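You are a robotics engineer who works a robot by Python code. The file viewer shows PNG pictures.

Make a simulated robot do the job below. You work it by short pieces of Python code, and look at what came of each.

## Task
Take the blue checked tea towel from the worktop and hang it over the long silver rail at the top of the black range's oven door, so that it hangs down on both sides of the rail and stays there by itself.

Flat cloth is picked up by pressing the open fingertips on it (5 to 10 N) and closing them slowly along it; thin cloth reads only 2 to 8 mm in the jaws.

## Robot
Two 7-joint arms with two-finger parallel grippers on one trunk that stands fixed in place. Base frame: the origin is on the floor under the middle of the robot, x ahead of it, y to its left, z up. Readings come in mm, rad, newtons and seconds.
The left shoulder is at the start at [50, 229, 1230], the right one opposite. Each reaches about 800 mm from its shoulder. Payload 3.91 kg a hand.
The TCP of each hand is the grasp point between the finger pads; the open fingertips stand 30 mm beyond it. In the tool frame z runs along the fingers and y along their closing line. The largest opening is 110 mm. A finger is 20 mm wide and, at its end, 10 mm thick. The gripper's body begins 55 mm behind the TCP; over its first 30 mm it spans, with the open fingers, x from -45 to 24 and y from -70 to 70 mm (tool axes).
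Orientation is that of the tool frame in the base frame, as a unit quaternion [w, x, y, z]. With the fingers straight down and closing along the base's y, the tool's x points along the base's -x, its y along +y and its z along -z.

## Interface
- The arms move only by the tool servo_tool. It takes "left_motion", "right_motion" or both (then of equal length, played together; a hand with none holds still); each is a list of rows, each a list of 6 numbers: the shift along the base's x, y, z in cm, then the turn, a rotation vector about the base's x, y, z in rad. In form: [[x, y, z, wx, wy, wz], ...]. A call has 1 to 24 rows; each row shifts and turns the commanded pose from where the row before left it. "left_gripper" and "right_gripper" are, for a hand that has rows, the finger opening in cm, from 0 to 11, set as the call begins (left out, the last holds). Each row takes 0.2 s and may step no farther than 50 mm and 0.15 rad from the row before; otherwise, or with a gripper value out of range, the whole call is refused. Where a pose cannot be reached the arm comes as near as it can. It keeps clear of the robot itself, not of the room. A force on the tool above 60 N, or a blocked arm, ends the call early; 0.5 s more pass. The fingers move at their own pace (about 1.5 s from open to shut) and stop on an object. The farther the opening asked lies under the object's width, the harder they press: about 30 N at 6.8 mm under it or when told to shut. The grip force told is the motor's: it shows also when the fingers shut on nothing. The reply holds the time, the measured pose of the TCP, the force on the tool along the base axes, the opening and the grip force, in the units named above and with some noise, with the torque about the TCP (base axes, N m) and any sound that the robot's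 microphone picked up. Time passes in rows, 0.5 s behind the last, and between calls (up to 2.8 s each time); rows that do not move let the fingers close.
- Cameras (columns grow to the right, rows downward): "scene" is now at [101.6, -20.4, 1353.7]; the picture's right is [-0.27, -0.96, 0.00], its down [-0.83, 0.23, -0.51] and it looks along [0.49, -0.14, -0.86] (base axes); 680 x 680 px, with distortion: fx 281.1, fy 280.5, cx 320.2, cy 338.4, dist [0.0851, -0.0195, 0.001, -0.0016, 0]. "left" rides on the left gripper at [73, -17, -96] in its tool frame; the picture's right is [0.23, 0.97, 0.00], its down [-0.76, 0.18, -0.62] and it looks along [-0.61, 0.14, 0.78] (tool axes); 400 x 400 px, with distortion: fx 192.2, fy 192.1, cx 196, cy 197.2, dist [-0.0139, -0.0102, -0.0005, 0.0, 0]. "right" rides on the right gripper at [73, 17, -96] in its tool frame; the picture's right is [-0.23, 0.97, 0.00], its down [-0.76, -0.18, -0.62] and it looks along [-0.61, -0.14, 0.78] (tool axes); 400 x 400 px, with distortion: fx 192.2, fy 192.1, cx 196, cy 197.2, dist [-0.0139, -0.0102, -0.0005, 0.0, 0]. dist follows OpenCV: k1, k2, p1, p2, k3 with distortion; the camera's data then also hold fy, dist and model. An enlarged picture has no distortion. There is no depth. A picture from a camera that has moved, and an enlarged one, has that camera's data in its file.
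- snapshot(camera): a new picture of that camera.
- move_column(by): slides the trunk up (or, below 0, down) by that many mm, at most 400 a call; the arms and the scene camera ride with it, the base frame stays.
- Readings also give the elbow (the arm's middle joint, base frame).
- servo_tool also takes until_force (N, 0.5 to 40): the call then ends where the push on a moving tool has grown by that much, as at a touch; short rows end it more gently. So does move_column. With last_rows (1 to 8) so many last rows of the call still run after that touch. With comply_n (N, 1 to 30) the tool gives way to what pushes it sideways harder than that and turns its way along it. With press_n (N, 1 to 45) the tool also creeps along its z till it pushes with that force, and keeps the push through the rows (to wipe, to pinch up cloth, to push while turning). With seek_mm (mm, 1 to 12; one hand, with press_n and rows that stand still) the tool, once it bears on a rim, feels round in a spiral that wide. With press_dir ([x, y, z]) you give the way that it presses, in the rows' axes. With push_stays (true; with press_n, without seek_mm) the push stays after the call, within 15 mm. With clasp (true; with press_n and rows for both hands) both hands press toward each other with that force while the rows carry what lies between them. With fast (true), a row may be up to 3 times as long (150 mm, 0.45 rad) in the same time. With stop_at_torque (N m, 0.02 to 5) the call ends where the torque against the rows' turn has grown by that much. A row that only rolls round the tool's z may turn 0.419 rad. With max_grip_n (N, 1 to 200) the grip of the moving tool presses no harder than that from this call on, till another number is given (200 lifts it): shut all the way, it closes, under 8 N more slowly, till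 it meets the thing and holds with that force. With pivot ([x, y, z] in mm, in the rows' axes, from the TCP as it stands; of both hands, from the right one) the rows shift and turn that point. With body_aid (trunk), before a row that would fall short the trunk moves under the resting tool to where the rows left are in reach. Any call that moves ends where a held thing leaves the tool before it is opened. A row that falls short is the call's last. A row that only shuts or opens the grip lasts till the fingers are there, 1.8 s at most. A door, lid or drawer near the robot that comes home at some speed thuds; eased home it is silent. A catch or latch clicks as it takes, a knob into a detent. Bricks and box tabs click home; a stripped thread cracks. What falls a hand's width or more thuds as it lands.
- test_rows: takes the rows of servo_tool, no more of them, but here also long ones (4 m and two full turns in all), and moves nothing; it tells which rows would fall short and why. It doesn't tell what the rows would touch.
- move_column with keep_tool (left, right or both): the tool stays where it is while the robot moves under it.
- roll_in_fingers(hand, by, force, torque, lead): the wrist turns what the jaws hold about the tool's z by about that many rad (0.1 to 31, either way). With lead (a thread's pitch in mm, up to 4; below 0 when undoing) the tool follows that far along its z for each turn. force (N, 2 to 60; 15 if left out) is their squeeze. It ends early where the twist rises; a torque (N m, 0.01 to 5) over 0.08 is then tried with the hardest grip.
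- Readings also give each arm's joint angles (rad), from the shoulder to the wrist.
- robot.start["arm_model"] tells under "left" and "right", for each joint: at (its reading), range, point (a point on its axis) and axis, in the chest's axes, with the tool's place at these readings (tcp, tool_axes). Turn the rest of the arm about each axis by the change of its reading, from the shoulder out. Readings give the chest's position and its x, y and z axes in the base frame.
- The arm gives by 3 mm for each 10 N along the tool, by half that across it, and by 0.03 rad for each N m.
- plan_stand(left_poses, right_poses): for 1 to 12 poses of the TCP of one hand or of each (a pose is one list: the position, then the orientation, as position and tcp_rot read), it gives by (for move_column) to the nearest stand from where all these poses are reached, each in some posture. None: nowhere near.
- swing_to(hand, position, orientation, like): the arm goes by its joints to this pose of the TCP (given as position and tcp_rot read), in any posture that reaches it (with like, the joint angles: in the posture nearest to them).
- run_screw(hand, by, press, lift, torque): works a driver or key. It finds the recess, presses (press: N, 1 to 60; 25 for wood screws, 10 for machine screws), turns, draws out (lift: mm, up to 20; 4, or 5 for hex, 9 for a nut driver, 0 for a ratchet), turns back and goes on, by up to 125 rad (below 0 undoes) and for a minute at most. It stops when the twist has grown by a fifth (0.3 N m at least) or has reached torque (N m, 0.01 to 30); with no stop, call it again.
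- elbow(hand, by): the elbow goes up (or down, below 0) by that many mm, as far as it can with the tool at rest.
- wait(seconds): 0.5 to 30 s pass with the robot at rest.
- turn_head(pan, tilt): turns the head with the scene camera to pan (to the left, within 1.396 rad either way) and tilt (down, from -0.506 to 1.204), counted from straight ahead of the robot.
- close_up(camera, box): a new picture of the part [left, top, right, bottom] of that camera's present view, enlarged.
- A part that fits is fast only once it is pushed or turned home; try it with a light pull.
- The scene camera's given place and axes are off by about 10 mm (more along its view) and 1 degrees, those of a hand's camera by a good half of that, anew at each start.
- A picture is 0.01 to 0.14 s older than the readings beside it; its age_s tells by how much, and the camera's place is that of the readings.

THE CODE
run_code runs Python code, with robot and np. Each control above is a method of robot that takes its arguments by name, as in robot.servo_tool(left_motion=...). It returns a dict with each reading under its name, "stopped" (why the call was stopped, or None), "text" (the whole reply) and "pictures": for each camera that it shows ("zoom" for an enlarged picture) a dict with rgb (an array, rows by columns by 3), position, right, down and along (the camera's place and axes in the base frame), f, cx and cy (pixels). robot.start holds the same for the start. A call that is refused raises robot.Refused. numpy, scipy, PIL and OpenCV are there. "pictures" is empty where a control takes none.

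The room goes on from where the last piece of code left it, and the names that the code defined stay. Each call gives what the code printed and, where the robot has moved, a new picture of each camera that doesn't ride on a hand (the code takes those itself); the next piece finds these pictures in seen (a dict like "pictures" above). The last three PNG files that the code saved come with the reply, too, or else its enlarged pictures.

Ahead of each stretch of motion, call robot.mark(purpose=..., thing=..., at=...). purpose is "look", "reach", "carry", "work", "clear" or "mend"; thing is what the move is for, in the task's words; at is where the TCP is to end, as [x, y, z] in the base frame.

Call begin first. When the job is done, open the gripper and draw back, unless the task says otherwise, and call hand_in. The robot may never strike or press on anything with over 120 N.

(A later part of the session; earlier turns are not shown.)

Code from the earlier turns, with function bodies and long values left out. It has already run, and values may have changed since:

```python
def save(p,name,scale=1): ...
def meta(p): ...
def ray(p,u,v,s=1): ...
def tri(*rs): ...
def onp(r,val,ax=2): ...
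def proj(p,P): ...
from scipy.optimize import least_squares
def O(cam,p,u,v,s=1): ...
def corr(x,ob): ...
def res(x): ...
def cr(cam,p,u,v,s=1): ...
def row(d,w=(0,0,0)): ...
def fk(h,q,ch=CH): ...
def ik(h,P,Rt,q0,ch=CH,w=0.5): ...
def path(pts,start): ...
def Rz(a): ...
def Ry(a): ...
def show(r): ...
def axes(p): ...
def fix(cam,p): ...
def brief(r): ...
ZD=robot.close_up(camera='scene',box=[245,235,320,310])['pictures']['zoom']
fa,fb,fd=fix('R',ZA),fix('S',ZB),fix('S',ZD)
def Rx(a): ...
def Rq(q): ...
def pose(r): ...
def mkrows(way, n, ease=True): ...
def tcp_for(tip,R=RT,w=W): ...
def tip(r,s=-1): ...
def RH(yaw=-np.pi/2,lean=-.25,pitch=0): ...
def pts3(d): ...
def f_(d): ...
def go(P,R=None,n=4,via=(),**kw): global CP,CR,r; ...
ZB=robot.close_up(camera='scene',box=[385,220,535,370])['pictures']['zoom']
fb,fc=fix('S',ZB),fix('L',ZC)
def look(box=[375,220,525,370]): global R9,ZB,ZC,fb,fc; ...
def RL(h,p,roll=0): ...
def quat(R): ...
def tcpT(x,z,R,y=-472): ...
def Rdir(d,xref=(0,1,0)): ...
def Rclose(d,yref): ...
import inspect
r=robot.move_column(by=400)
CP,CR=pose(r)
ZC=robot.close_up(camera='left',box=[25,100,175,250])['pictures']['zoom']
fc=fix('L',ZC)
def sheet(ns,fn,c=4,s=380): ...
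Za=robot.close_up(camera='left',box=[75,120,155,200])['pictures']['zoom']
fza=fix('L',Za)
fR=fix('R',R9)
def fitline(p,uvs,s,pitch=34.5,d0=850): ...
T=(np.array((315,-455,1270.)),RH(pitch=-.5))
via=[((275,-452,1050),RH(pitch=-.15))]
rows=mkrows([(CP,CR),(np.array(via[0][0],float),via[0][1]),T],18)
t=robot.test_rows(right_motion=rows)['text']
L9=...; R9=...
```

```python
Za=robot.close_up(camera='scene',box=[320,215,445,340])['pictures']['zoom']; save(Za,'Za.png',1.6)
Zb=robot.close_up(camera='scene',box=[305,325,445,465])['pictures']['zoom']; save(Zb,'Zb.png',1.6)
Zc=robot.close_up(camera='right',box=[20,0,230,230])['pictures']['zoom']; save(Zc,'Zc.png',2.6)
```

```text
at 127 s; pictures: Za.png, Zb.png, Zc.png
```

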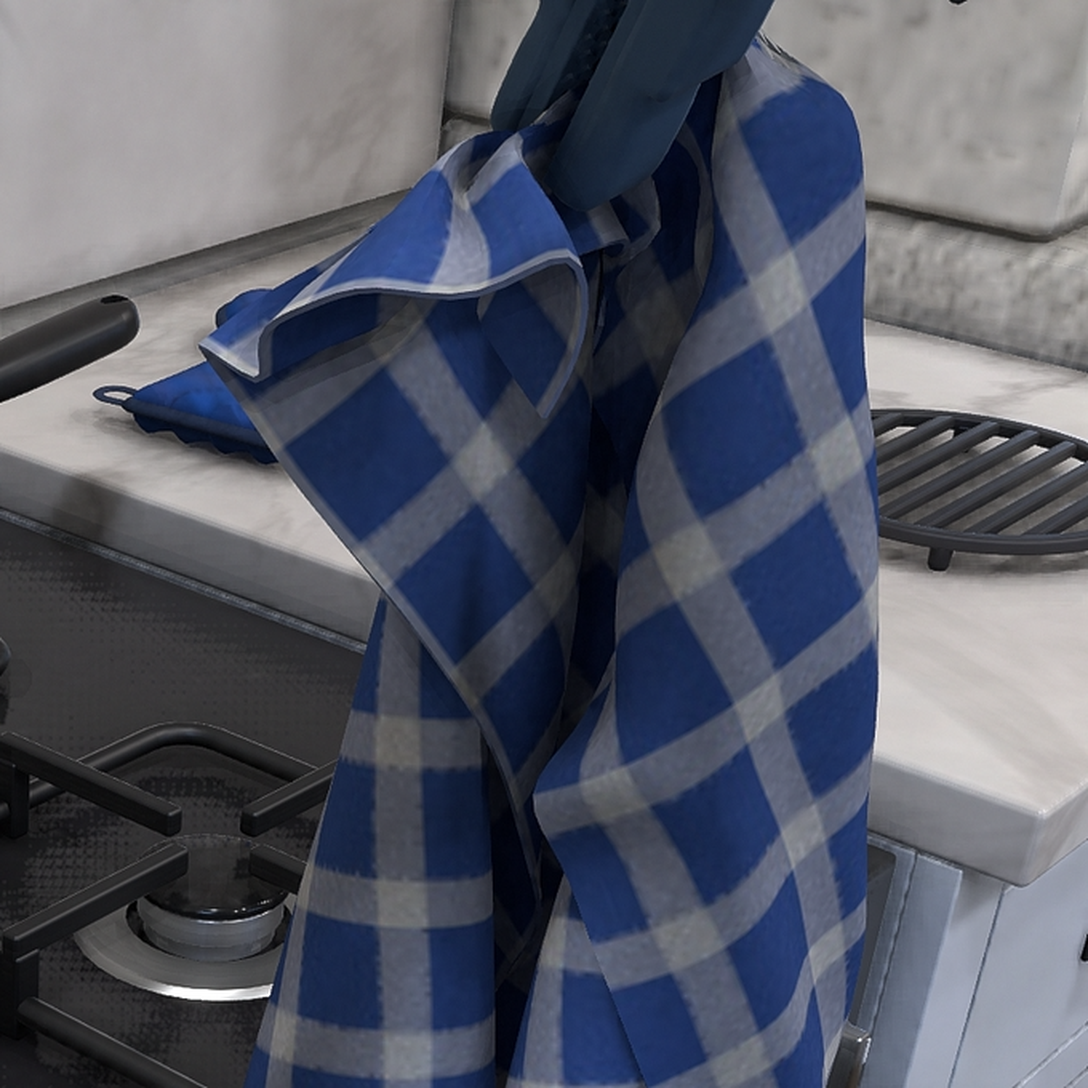

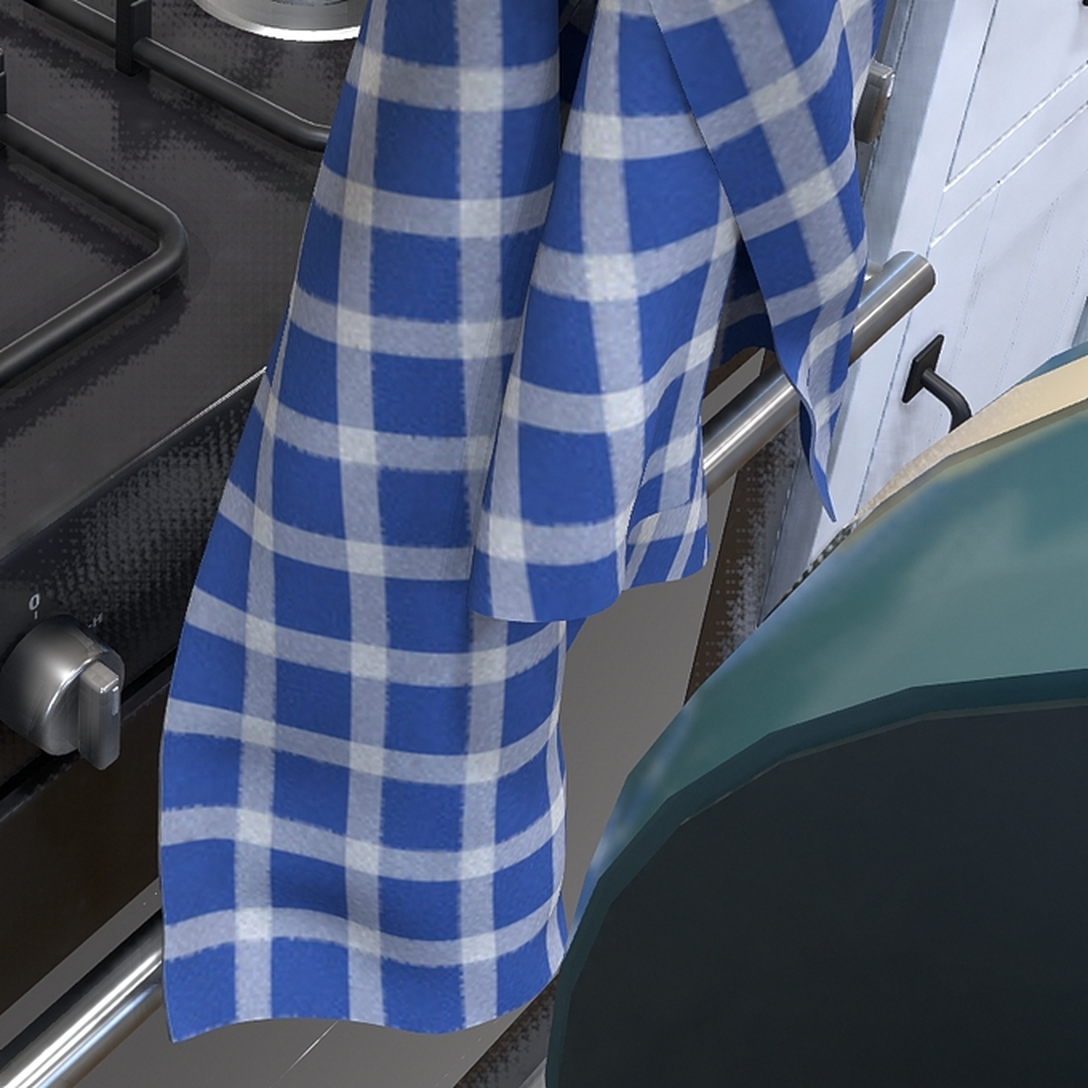

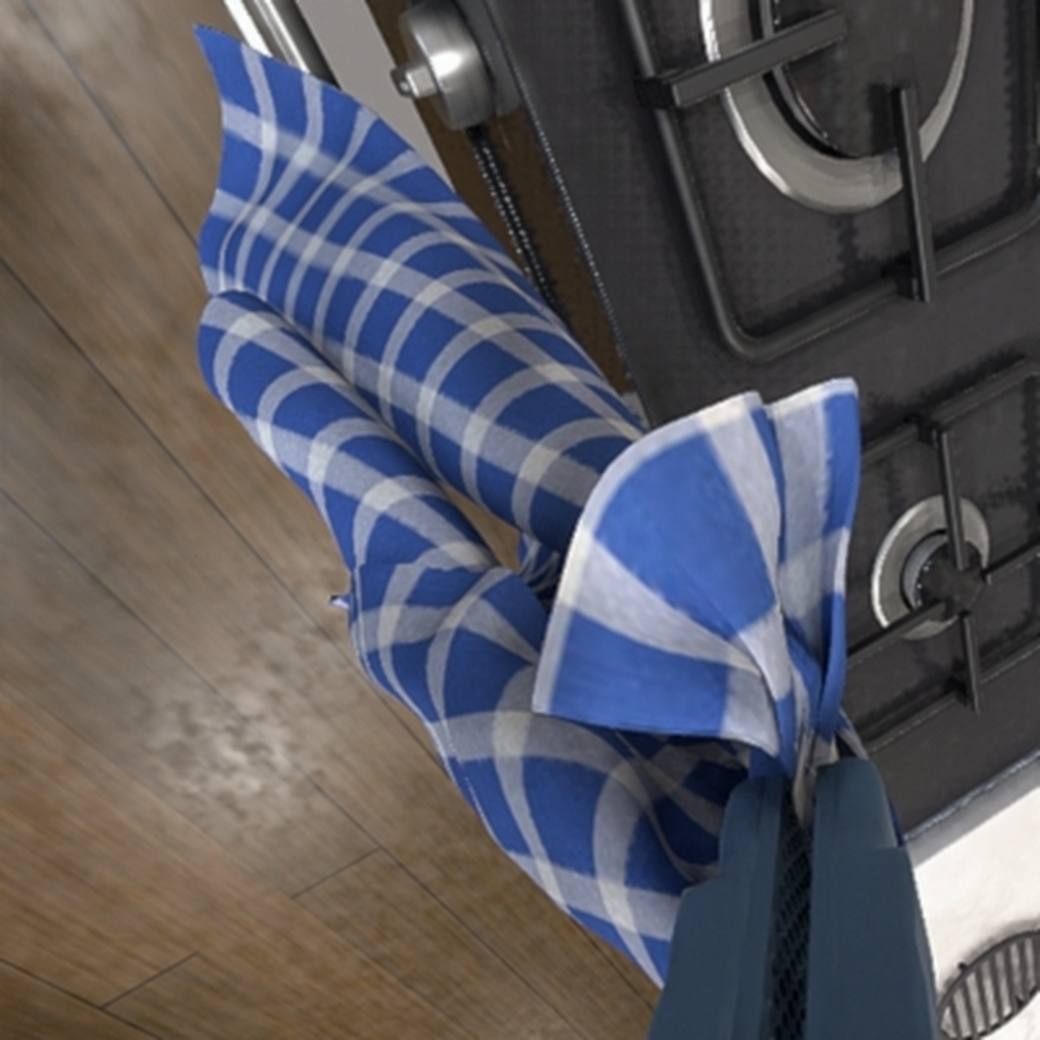

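```python
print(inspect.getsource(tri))
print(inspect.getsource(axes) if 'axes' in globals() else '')
fzb=fix('S',Zb); fzc=fix('R',Zc); fza=fix('S',Za)
print(Zb['rgb'].shape,Zc['rgb'].shape)
print('tip',tip(r,0))
print('corner long',tri(ray(fzb,175,1040,1.6),ray(fzc,197,28,2.6)))
print('c3',tri(ray(fzb,835,520,1.6),ray(fzc,332,600,2.6)))
print('short',tri(ray(fzb,540,622,1.6),ray(fzc,225,292,2.6)))
fL9=fix('L',L9)
for uv in [(145,437),(198,447),(127,477)]: print(uv,[onp(ray(fL9,*uv,2),y,1) for y in (-350,-400,-450)])
for uv in [(175,1040),(450,1032),(560,970)]: print(uv,[onp(ray(fzb,*uv,1.6),y,1) for y in (-350,-400,-450)])
for uv in [(197,28),(360,105),(200,240)]: print(uv,[onp(ray(fzc,*uv,2.6),z) for z in (720,760,800)])
```

```text
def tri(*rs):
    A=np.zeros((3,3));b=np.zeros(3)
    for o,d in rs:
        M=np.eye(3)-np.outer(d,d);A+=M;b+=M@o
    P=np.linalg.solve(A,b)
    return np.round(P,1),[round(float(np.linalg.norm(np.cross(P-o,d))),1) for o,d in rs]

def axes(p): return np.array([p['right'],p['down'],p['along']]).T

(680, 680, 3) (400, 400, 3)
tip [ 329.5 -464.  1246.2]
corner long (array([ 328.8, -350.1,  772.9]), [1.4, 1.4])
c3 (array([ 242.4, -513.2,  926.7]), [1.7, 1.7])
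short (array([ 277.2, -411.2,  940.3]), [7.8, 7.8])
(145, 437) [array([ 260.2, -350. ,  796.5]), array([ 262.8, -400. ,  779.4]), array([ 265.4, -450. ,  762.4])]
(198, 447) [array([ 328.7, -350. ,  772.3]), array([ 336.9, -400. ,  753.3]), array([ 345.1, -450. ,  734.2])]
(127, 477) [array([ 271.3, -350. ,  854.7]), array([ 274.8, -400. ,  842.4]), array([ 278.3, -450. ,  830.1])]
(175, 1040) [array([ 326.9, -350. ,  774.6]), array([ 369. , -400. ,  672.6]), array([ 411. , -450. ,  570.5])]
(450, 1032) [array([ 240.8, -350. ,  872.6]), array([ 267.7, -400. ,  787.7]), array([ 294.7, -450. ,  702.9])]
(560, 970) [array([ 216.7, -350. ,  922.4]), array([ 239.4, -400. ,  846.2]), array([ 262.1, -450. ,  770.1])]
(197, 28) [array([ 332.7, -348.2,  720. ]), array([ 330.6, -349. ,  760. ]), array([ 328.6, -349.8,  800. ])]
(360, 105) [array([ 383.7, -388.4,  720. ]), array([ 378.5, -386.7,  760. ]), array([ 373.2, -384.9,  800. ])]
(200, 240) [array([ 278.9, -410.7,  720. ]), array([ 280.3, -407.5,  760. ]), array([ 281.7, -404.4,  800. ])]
at 127 s; pictures: none, as the robot has not moved
```

```python
def tcpF(P,R): return np.array(P,float)-30*R[:,2]
P=tcpF((490,-485,1262),CR)
rows=mkrows([(CP,CR),(P,CR)],10)
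t=robot.test_rows(right_motion=rows)['text']; print(t)
def look2(sbox=[235,305,405,475],lbox=[50,185,150,255]):
    global ZB,ZC,R9,fb,fc,fR
    R9=robot.snapshot(camera='right')['pictures']['right']; save(R9,'R9.png',2)
    ZB=robot.close_up(camera='scene',box=sbox)['pictures']['zoom']; save(ZB,'ZB.png',1.5)
    ZC=robot.close_up(camera='left',box=lbox)['pictures']['zoom']; save(ZC,'ZC.png',2)
    fb,fc,fR=fix('S',ZB),fix('L',ZC),fix('R',R9)
if t.startswith('every'):
    robot.mark(purpose='carry',thing='blue checked tea towel',at=np.round(P).tolist())
    go(P,n=10); print(tip(r,0),r['right_joint angles'])
    look2()
```

```text
every row is in reach
129.8 None pos [475.1, -479.5, 1285.9] rot [0.259, 0.703, 0.657, 0.086] F [-0.2, 0.2, -0.3] T [0.0, 0.12, 0.01] w 4.5 g 30.3
[ 488.9 -487.  1260.4] [-0.101, 2.356, 0.216, 1.487, -1.108, 1.225, -1.372]
at 131 s; pictures: scene, R9.png, ZB.png, ZC.png
```

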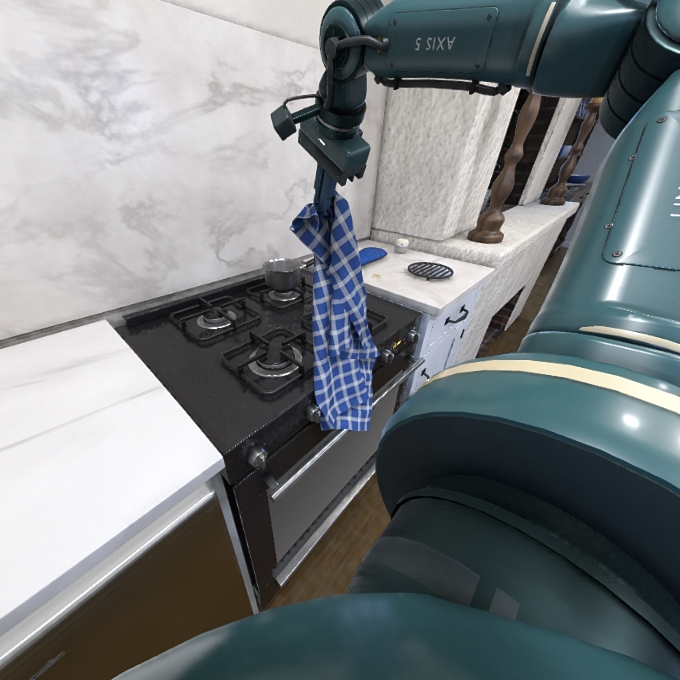

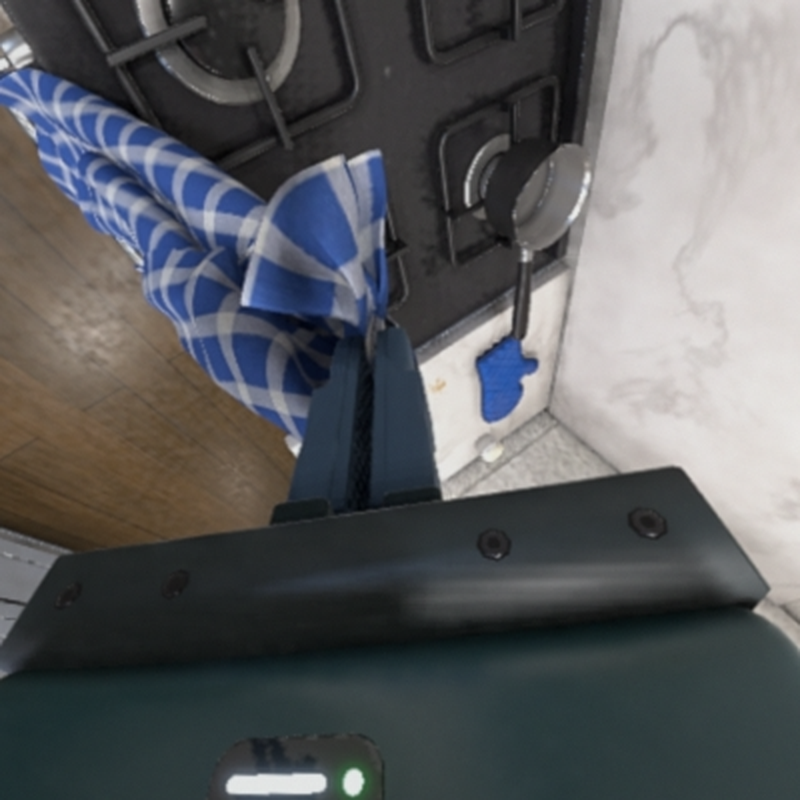

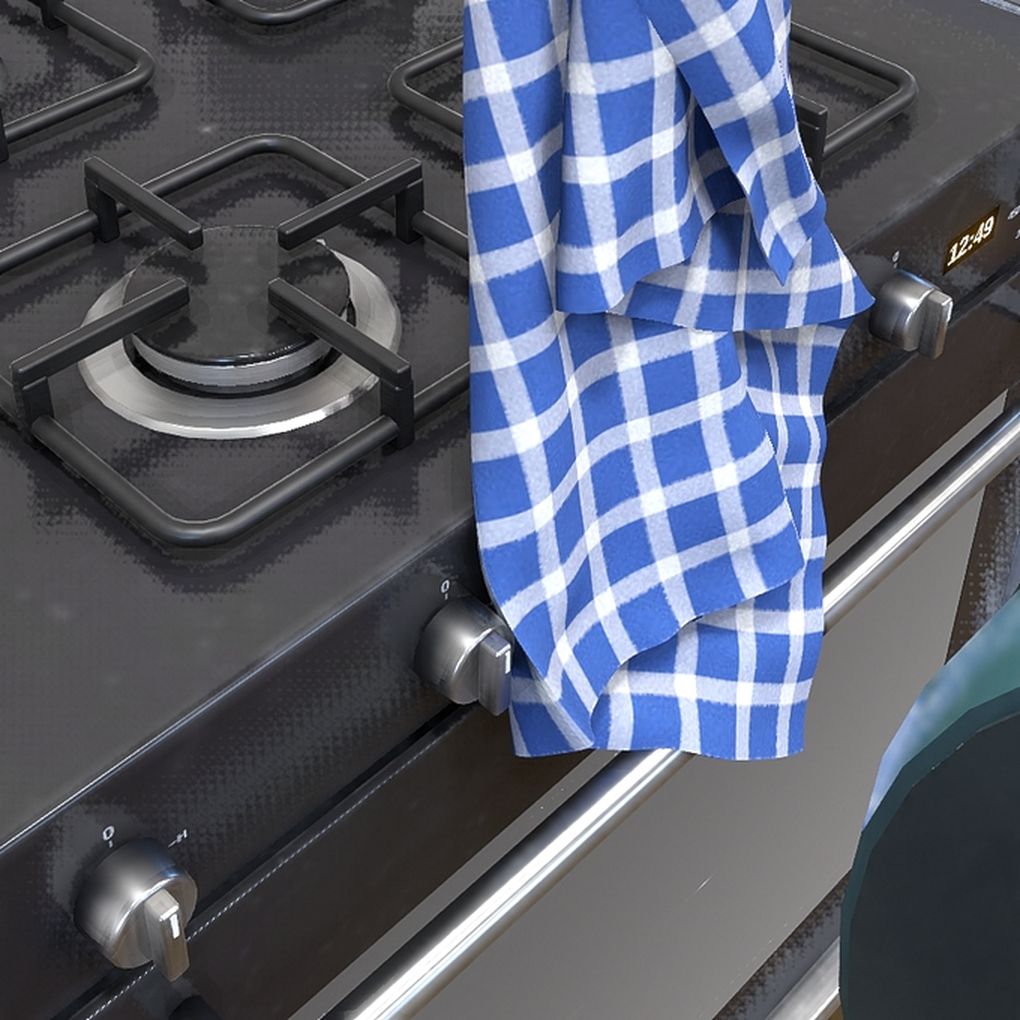

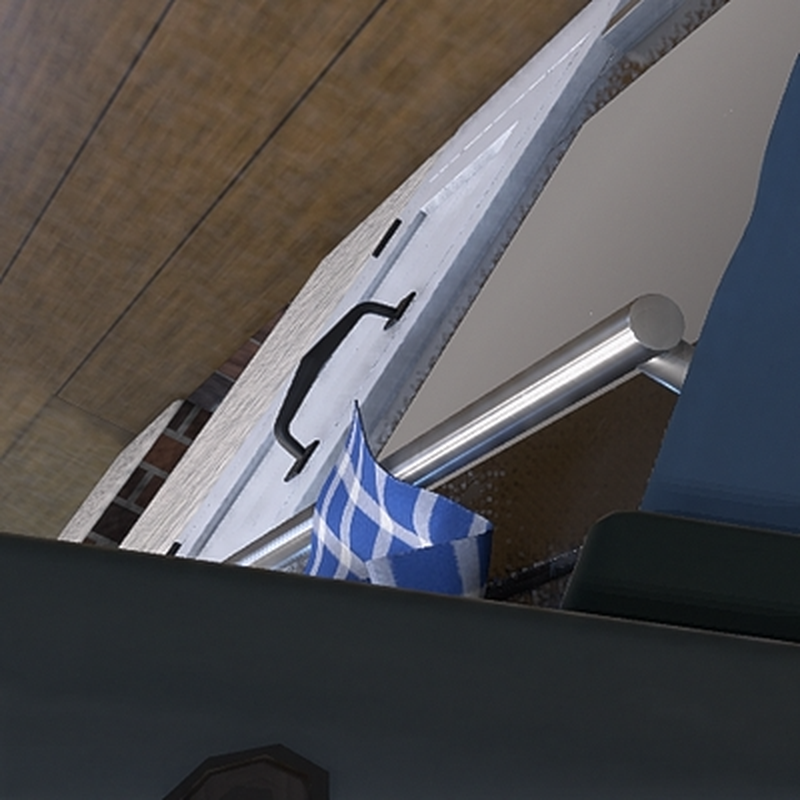

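```python
Za=robot.close_up(camera='scene',box=[280,180,395,295])['pictures']['zoom']; save(Za,'Za.png',1.6)
Zb=robot.close_up(camera='scene',box=[285,270,400,385])['pictures']['zoom']; save(Zb,'Zb.png',1.6)
Zc=robot.close_up(camera='right',box=[0,10,150,160])['pictures']['zoom']; save(Zc,'Zc.png',2.6)
```

```text
at 131 s; pictures: Za.png, Zb.png, Zc.png
```

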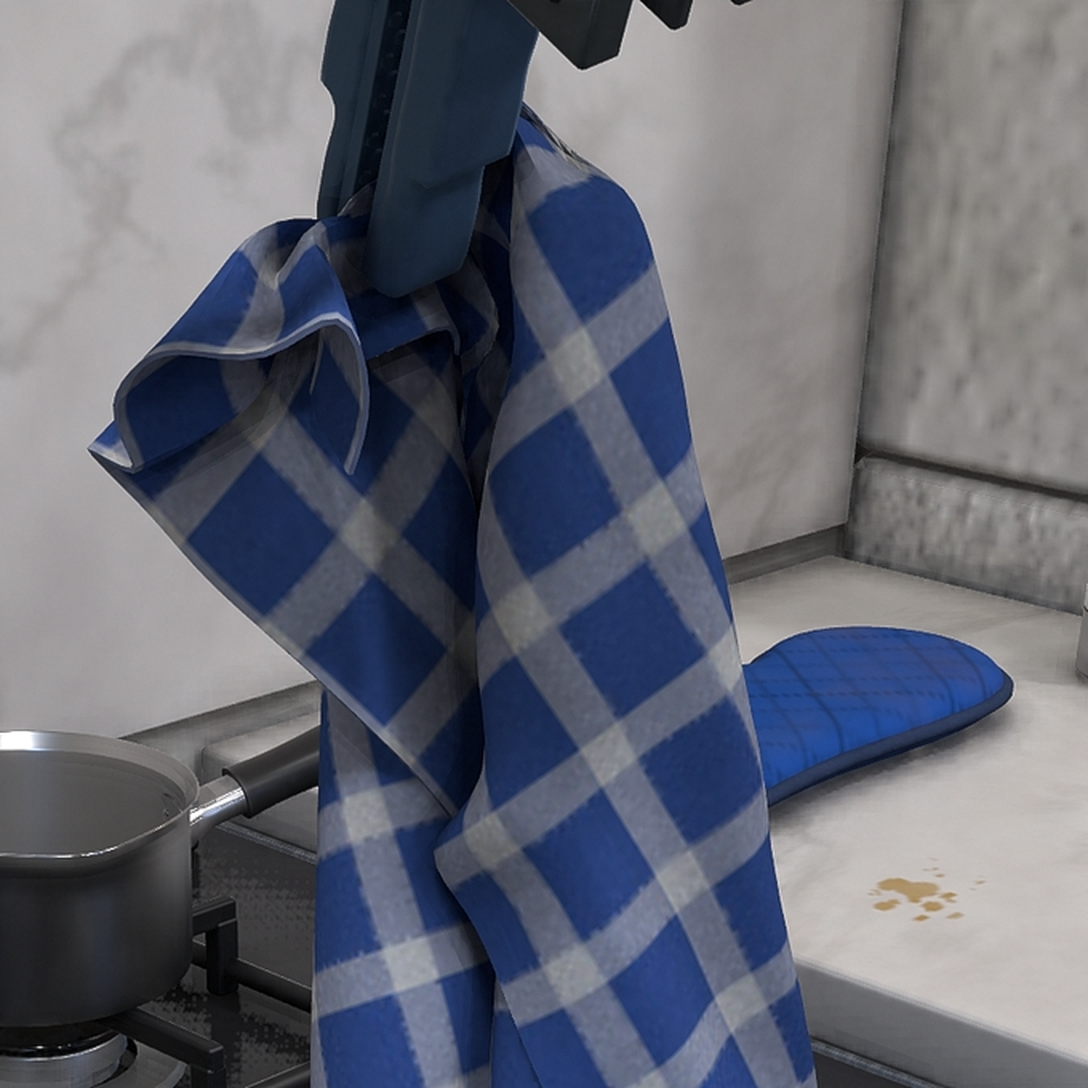

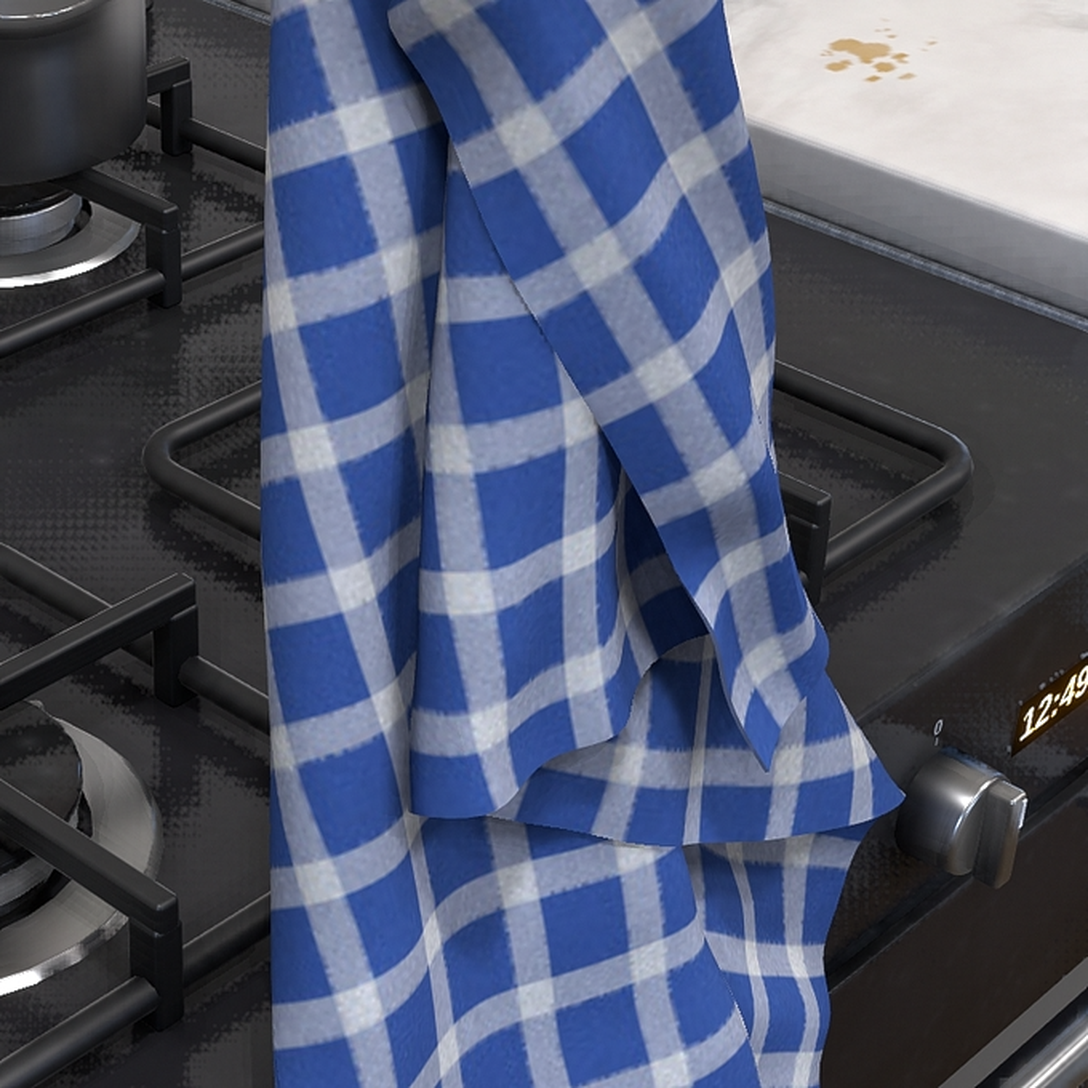

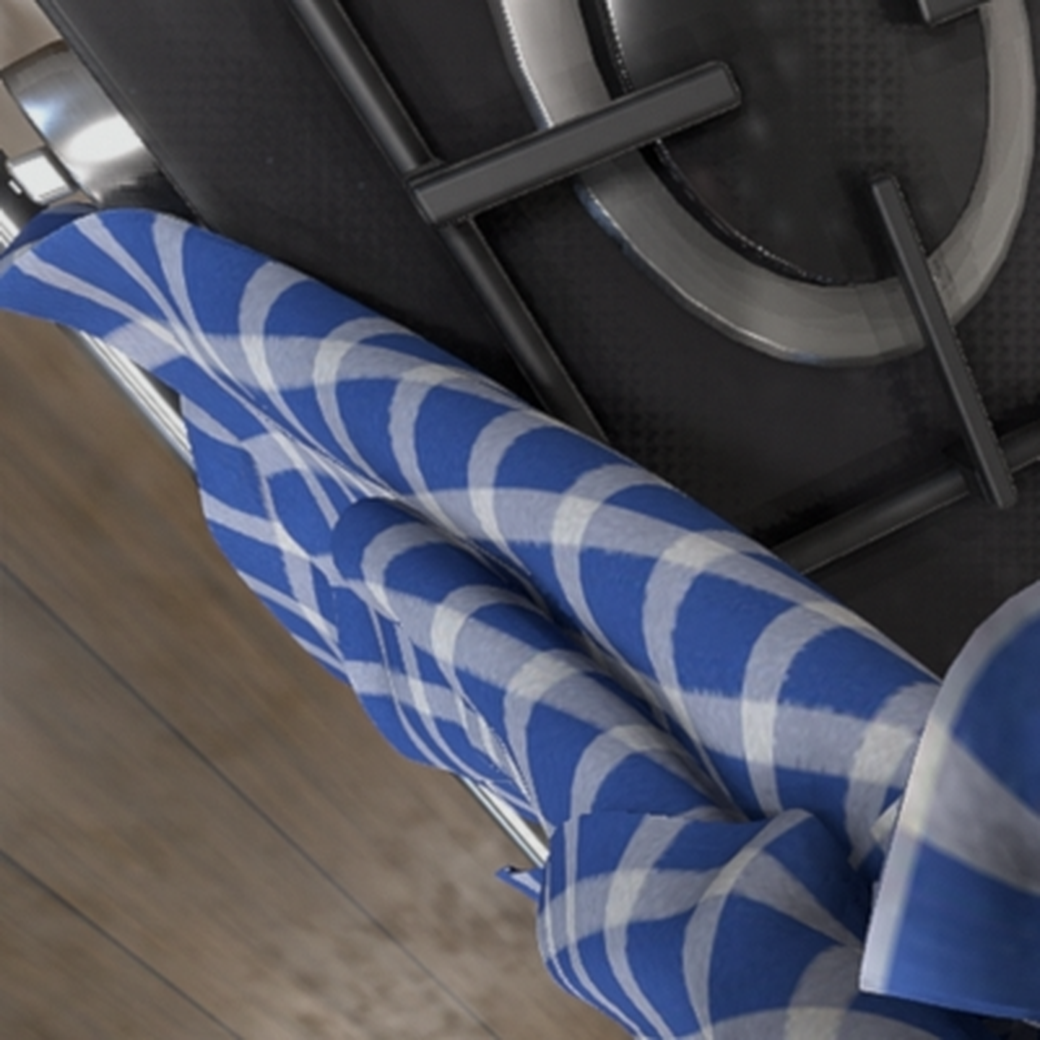

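```python
def onp3(f,uv,s,ax,vals): return [onp(ray(f,*uv,s),v,ax).tolist() for v in vals]
for suv in [(805,755),(745,760),(590,748),(515,755),(800,565)]:
    for luv in [(357,400),(492,525),(365,562)]:
        print(suv,luv,tri(ray(fb,*suv,1.5),ray(fc,*luv,2)))
for P in [(363,-388,754),(363,-467,754),(363,-545,754),(385,-388,835),(385,-545,835),(420,-467,888)]:
    print(P,np.round(proj(fb,P)*1.5),np.round(proj(fc,P)*2),np.round(proj(fR,P)*2))
for uv in [(875,300),(785,285),(600,312),(800,565),(805,755),(515,755),(590,748)]: print(uv,onp3(fb,uv,1.5,0,(340,370,400)))
```

```text
(805, 755) (357, 400) (array([ 334.6, -531.4,  701.1]), [2.6, 2.6])
(805, 755) (492, 525) (array([ 374.6, -518.2,  720.7]), [47.7, 47.7])
(805, 755) (365, 562) (array([ 338.9, -481. ,  776.1]), [33.1, 33.1])
(745, 760) (357, 400) (array([ 337.3, -496. ,  717.7]), [5.6, 5.6])
(745, 760) (492, 525) (array([ 378.3, -491.4,  730.5]), [37.7, 37.7])
(745, 760) (365, 562) (array([ 342.6, -455.3,  785. ]), [24.5, 24.5])
(590, 748) (357, 400) (array([ 346.3, -418.9,  758.6]), [28.1, 28.1])
(590, 748) (492, 525) (array([ 390.2, -431. ,  757.1]), [10.8, 10.8])
(590, 748) (365, 562) (array([ 354.2, -398.1,  808.8]), [1.0, 1.0])
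(515, 755) (357, 400) (array([ 347.1, -379.9,  778.4]), [35.8, 35.8])
(515, 755) (492, 525) (array([ 390.9, -395.4,  773.2]), [0.7, 0.7])
(515, 755) (365, 562) (array([ 356., -366.,  822.]), [7.8, 7.8])
(800, 565) (357, 400) (array([ 378.2, -628.4,  681.1]), [32.2, 32.2])
(800, 565) (492, 525) (array([ 436.6, -650.7,  677.4]), [19.1, 19.1])
(800, 565) (365, 562) (array([ 385.7, -584.6,  751.8]), [5.5, 5.5])
(363, -388, 754) [550. 835.] [461. 449.] [-9. 79.]
(363, -467, 754) [673. 722.] [395. 488.] [ 53. 156.]
(363, -545, 754) [781. 623.] [339. 521.] [106. 220.]
(385, -388, 835) [514. 671.] [408. 650.] [ 1. 74.]
(385, -545, 835) [760. 471.] [287. 698.] [128. 234.]
(420, -467, 888) [589. 428.] [351. 831.] [106. 159.]
(875, 300) [[340.0, -537.4, 959.6], [370.0, -593.5, 912.5], [400.0, -649.5, 865.4]]
(785, 285) [[340.0, -472.1, 1001.9], [370.0, -520.4, 959.8], [400.0, -568.7, 917.7]]
(600, 312) [[340.0, -372.5, 1045.2], [370.0, -409.0, 1008.3], [400.0, -445.5, 971.3]]
(800, 565) [[340.0, -512.9, 833.7], [370.0, -566.0, 771.7], [400.0, -619.2, 709.6]]
(805, 755) [[340.0, -546.3, 679.1], [370.0, -603.4, 598.7], [400.0, -660.6, 518.4]]
(515, 755) [[340.0, -340.6, 869.7], [370.0, -373.3, 811.9], [400.0, -406.0, 754.1]]
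(590, 748) [[340.0, -381.5, 835.9], [370.0, -419.0, 774.1], [400.0, -456.6, 712.3]]
at 131 s; pictures: none, as the robot has not moved
```

```python
robot.mark(purpose='carry',thing='blue checked tea towel',at=[475,-479,1366])
r=robot.move_column(by=80); brief(r); CP,CR=pose(r); print(tip(r,0),r['chest position'])
look2(sbox=[235,325,405,495],lbox=[60,170,140,250])
```

```text
132.6 None pos [475.2, -479.9, 1364.8] rot [0.259, 0.703, 0.657, 0.086] F [-0.6, -0.4, 0.0] T [-0.01, 0.1, -0.01] w 4.5 g 29.6
[ 489.  -487.4 1339.3] [1.3, -0.5, 1261.7]
at 134 s; pictures: scene, R9.png, ZB.png, ZC.png
```

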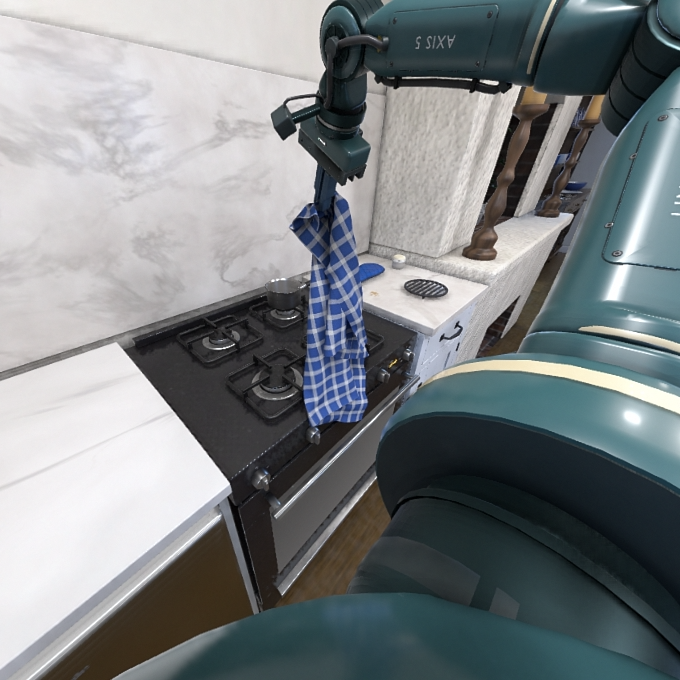

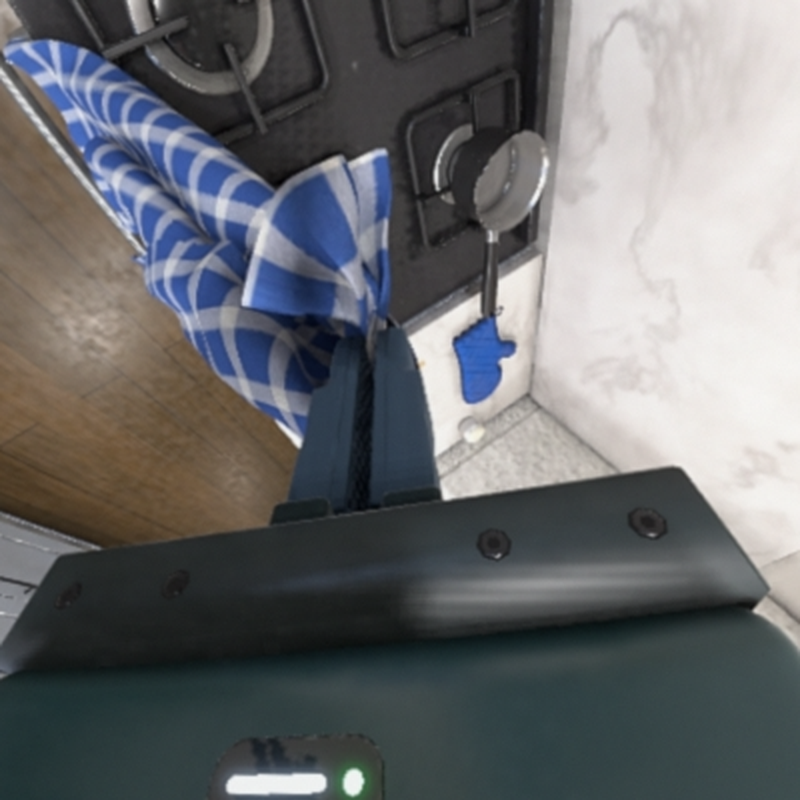

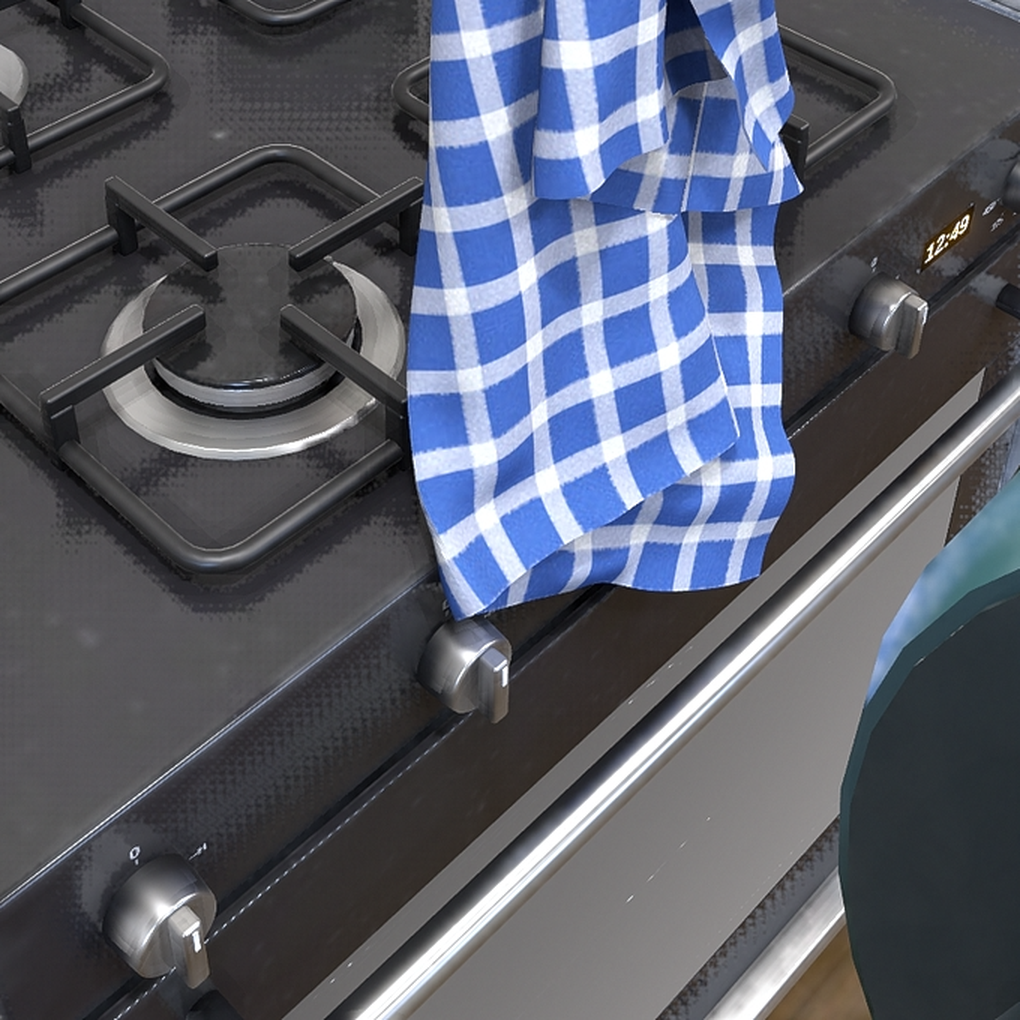

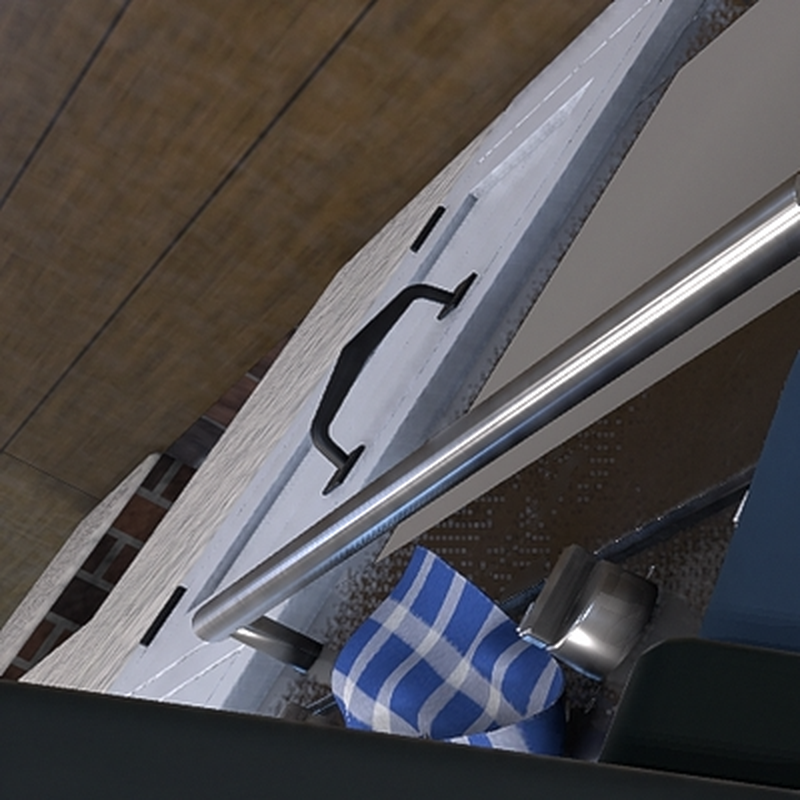

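```python
print('far corner',tri(ray(fb,757,577,1.5),ray(fc,417,547,2)))
for suv in [(462,620),(440,560),(600,585)]:
  for luv in [(445,738),(562,690),(555,750)]: print(suv,luv,tri(ray(fb,*suv,1.5),ray(fc,*luv,2)))
print('fold',tri(ray(fb,462,620,1.5),ray(fR,5,50,2)))
Zc=robot.close_up(camera='right',box=[0,0,140,140])['pictures']['zoom']; save(Zc,'Zc.png',2.6); fzc=fix('R',Zc)
for P in [(363,-388,754),(363,-467,754),(363,-545,754),(385,-388,835),(385,-545,835),(420,-467,888)]:
    print(P,np.round(proj(fb,P)*1.5),np.round(proj(fc,P)*2),np.round(proj(fzc,P)*2.6))
print(fzc['position'])
```

```text
far corner (array([ 370.4, -544.7,  778.3]), [0.7, 0.7])
(462, 620) (445, 738) (array([ 379.9, -359.4,  899.2]), [5.1, 5.1])
(462, 620) (562, 690) (array([ 407.2, -382. ,  859.6]), [0.5, 0.5])
(462, 620) (555, 750) (array([ 405.1, -372.5,  878.3]), [6.8, 6.8])
(440, 560) (445, 738) (array([ 391.9, -369.3,  901.7]), [16.3, 16.3])
(440, 560) (562, 690) (array([ 421.2, -393.9,  860.9]), [12.4, 12.4])
(440, 560) (555, 750) (array([ 419.3, -385.3,  878.9]), [4.7, 4.7])
(600, 585) (445, 738) (array([ 382.9, -428.4,  872.8]), [9.3, 9.3])
(600, 585) (562, 690) (array([ 413. , -458. ,  827.4]), [15.7, 15.7])
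(600, 585) (555, 750) (array([ 409.4, -443.1,  850.9]), [23.3, 23.3])
fold (array([ 396.5, -373.5,  877.9]), [1.9, 1.9])
(363, -388, 754) [544. 829.] [586. 379.] [ 57. 299.]
(363, -467, 754) [661. 716.] [502. 437.] [283. 570.]
(363, -545, 754) [763. 617.] [429. 488.] [454. 775.]
(385, -388, 835) [511. 682.] [532. 600.] [ 95. 286.]
(385, -545, 835) [743. 478.] [374. 684.] [519. 811.]
(420, -467, 888) [581. 447.] [459. 820.] [447. 576.]
[ 461.55955343 -384.81595072 1439.71640161]
at 134 s; pictures: Zc.png
```

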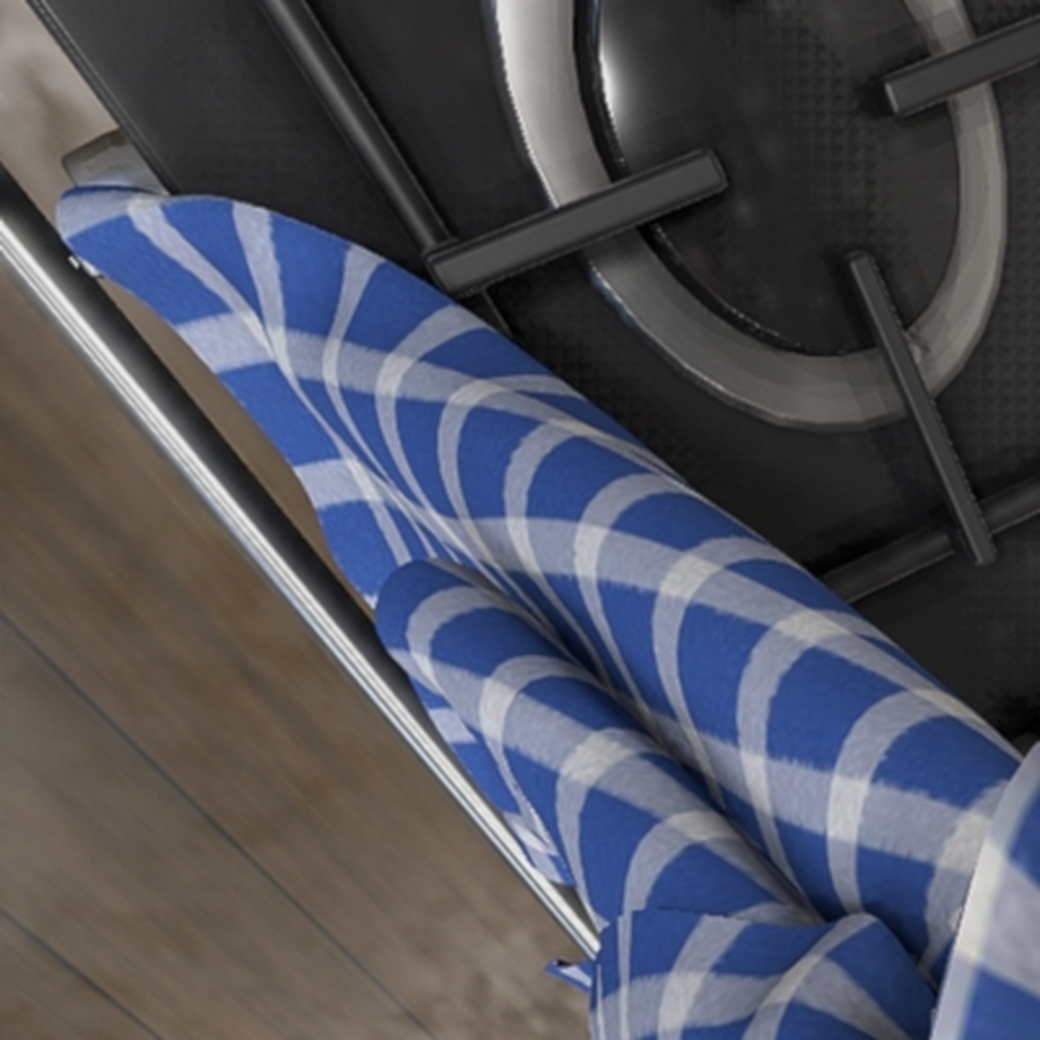

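```python
print('c2',tri(ray(fb,803,190,1.5),ray(fzc,548,965,2.6)))
print('c3',tri(ray(fb,765,167,1.5),ray(fzc,548,965,2.6)))
print('short',tri(ray(fb,560,198,1.5),ray(fzc,415,562,2.6)))
print('flap mid',tri(ray(fb,575,540,1.5),ray(fzc,295,470,2.6)),tri(ray(fb,520,575,1.5),ray(fzc,180,335,2.6)))
for uv in [(737,445),(803,190),(765,167),(680,212)]:
    print(uv,[(onp(ray(fb,*uv,1.5),x,0).tolist(),np.round(proj(fzc,onp(ray(fb,*uv,1.5),x,0))*2.6).tolist()) for x in (360,380,400,420)])
print(r['right_joint angles'])
```

```text
c2 (array([ 380.5, -541.8, 1007.9]), [6.8, 6.8])
c3 (array([ 387.2, -531.6, 1023.7]), [1.1, 1.1])
short (array([ 424.2, -444.1, 1035.4]), [4.7, 4.7])
flap mid (array([ 399.2, -436.4,  869.8]), [3.2, 3.2]) (array([ 398.4, -402.7,  877.3]), [2.5, 2.5])
(737, 445) [([360.0, -496.3, 911.9], [345.0, 775.0]), ([380.0, -528.0, 873.5], [478.0, 805.0]), ([400.0, -559.6, 835.1], [583.0, 829.0]), ([420.0, -591.2, 796.7], [669.0, 848.0])]
(803, 190) [([360.0, -519.5, 1034.2], [422.0, 993.0]), ([380.0, -552.8, 1004.7], [571.0, 1015.0]), ([400.0, -586.1, 975.3], [688.0, 1032.0]), ([420.0, -619.4, 945.8], [781.0, 1045.0])]
(765, 167) [([360.0, -490.8, 1060.7], [326.0, 935.0]), ([380.0, -522.0, 1033.1], [499.0, 964.0]), ([400.0, -553.3, 1005.6], [633.0, 986.0]), ([420.0, -584.5, 978.1], [739.0, 1003.0])]
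(680, 212) [([360.0, -440.9, 1067.8], [105.0, 732.0]), ([380.0, -468.5, 1040.9], [324.0, 782.0]), ([400.0, -496.0, 1013.9], [488.0, 818.0]), ([420.0, -523.6, 986.9], [617.0, 847.0])]
[-0.098, 2.363, 0.204, 1.491, -1.1, 1.216, -1.374]
at 134 s; pictures: none, as the robot has not moved
```

```python
P=tcpF((478,-505,1280),CR)
robot.mark(purpose='carry',thing='blue checked tea towel',at=np.round(P).tolist())
go(P,n=8,via=[(tcpF((483,-502,1325),CR),CR)]); print(tip(r,0),r['right_joint angles'])
def look3(sbox=[235,345,405,515],lbox=[60,170,140,250],rbox=[0,0,140,140]):
    global ZB,ZC,ZD,fb,fc,fd
    ZD=robot.close_up(camera='right',box=rbox)['pictures']['zoom']; save(ZD,'ZD.png',2)
    ZB=robot.close_up(camera='scene',box=sbox)['pictures']['zoom']; save(ZB,'ZB.png',1.5)
    ZC=robot.close_up(camera='left',box=lbox)['pictures']['zoom']; save(ZC,'ZC.png',2)
    fb,fc,fd=fix('S',ZB),fix('L',ZC),fix('R',ZD)
look3()
```

```text
135.9 None pos [463.0, -495.5, 1306.6] rot [0.259, 0.703, 0.657, 0.086] F [-0.3, 0.1, -1.1] T [0.01, 0.07, 0.01] w 4.5 g 30.0
[ 476.8 -503.  1281.1] [-0.028, 2.264, 0.084, 1.648, -1.218, 1.114, -1.307]
at 136 s; pictures: scene, ZD.png, ZB.png, ZC.png
```

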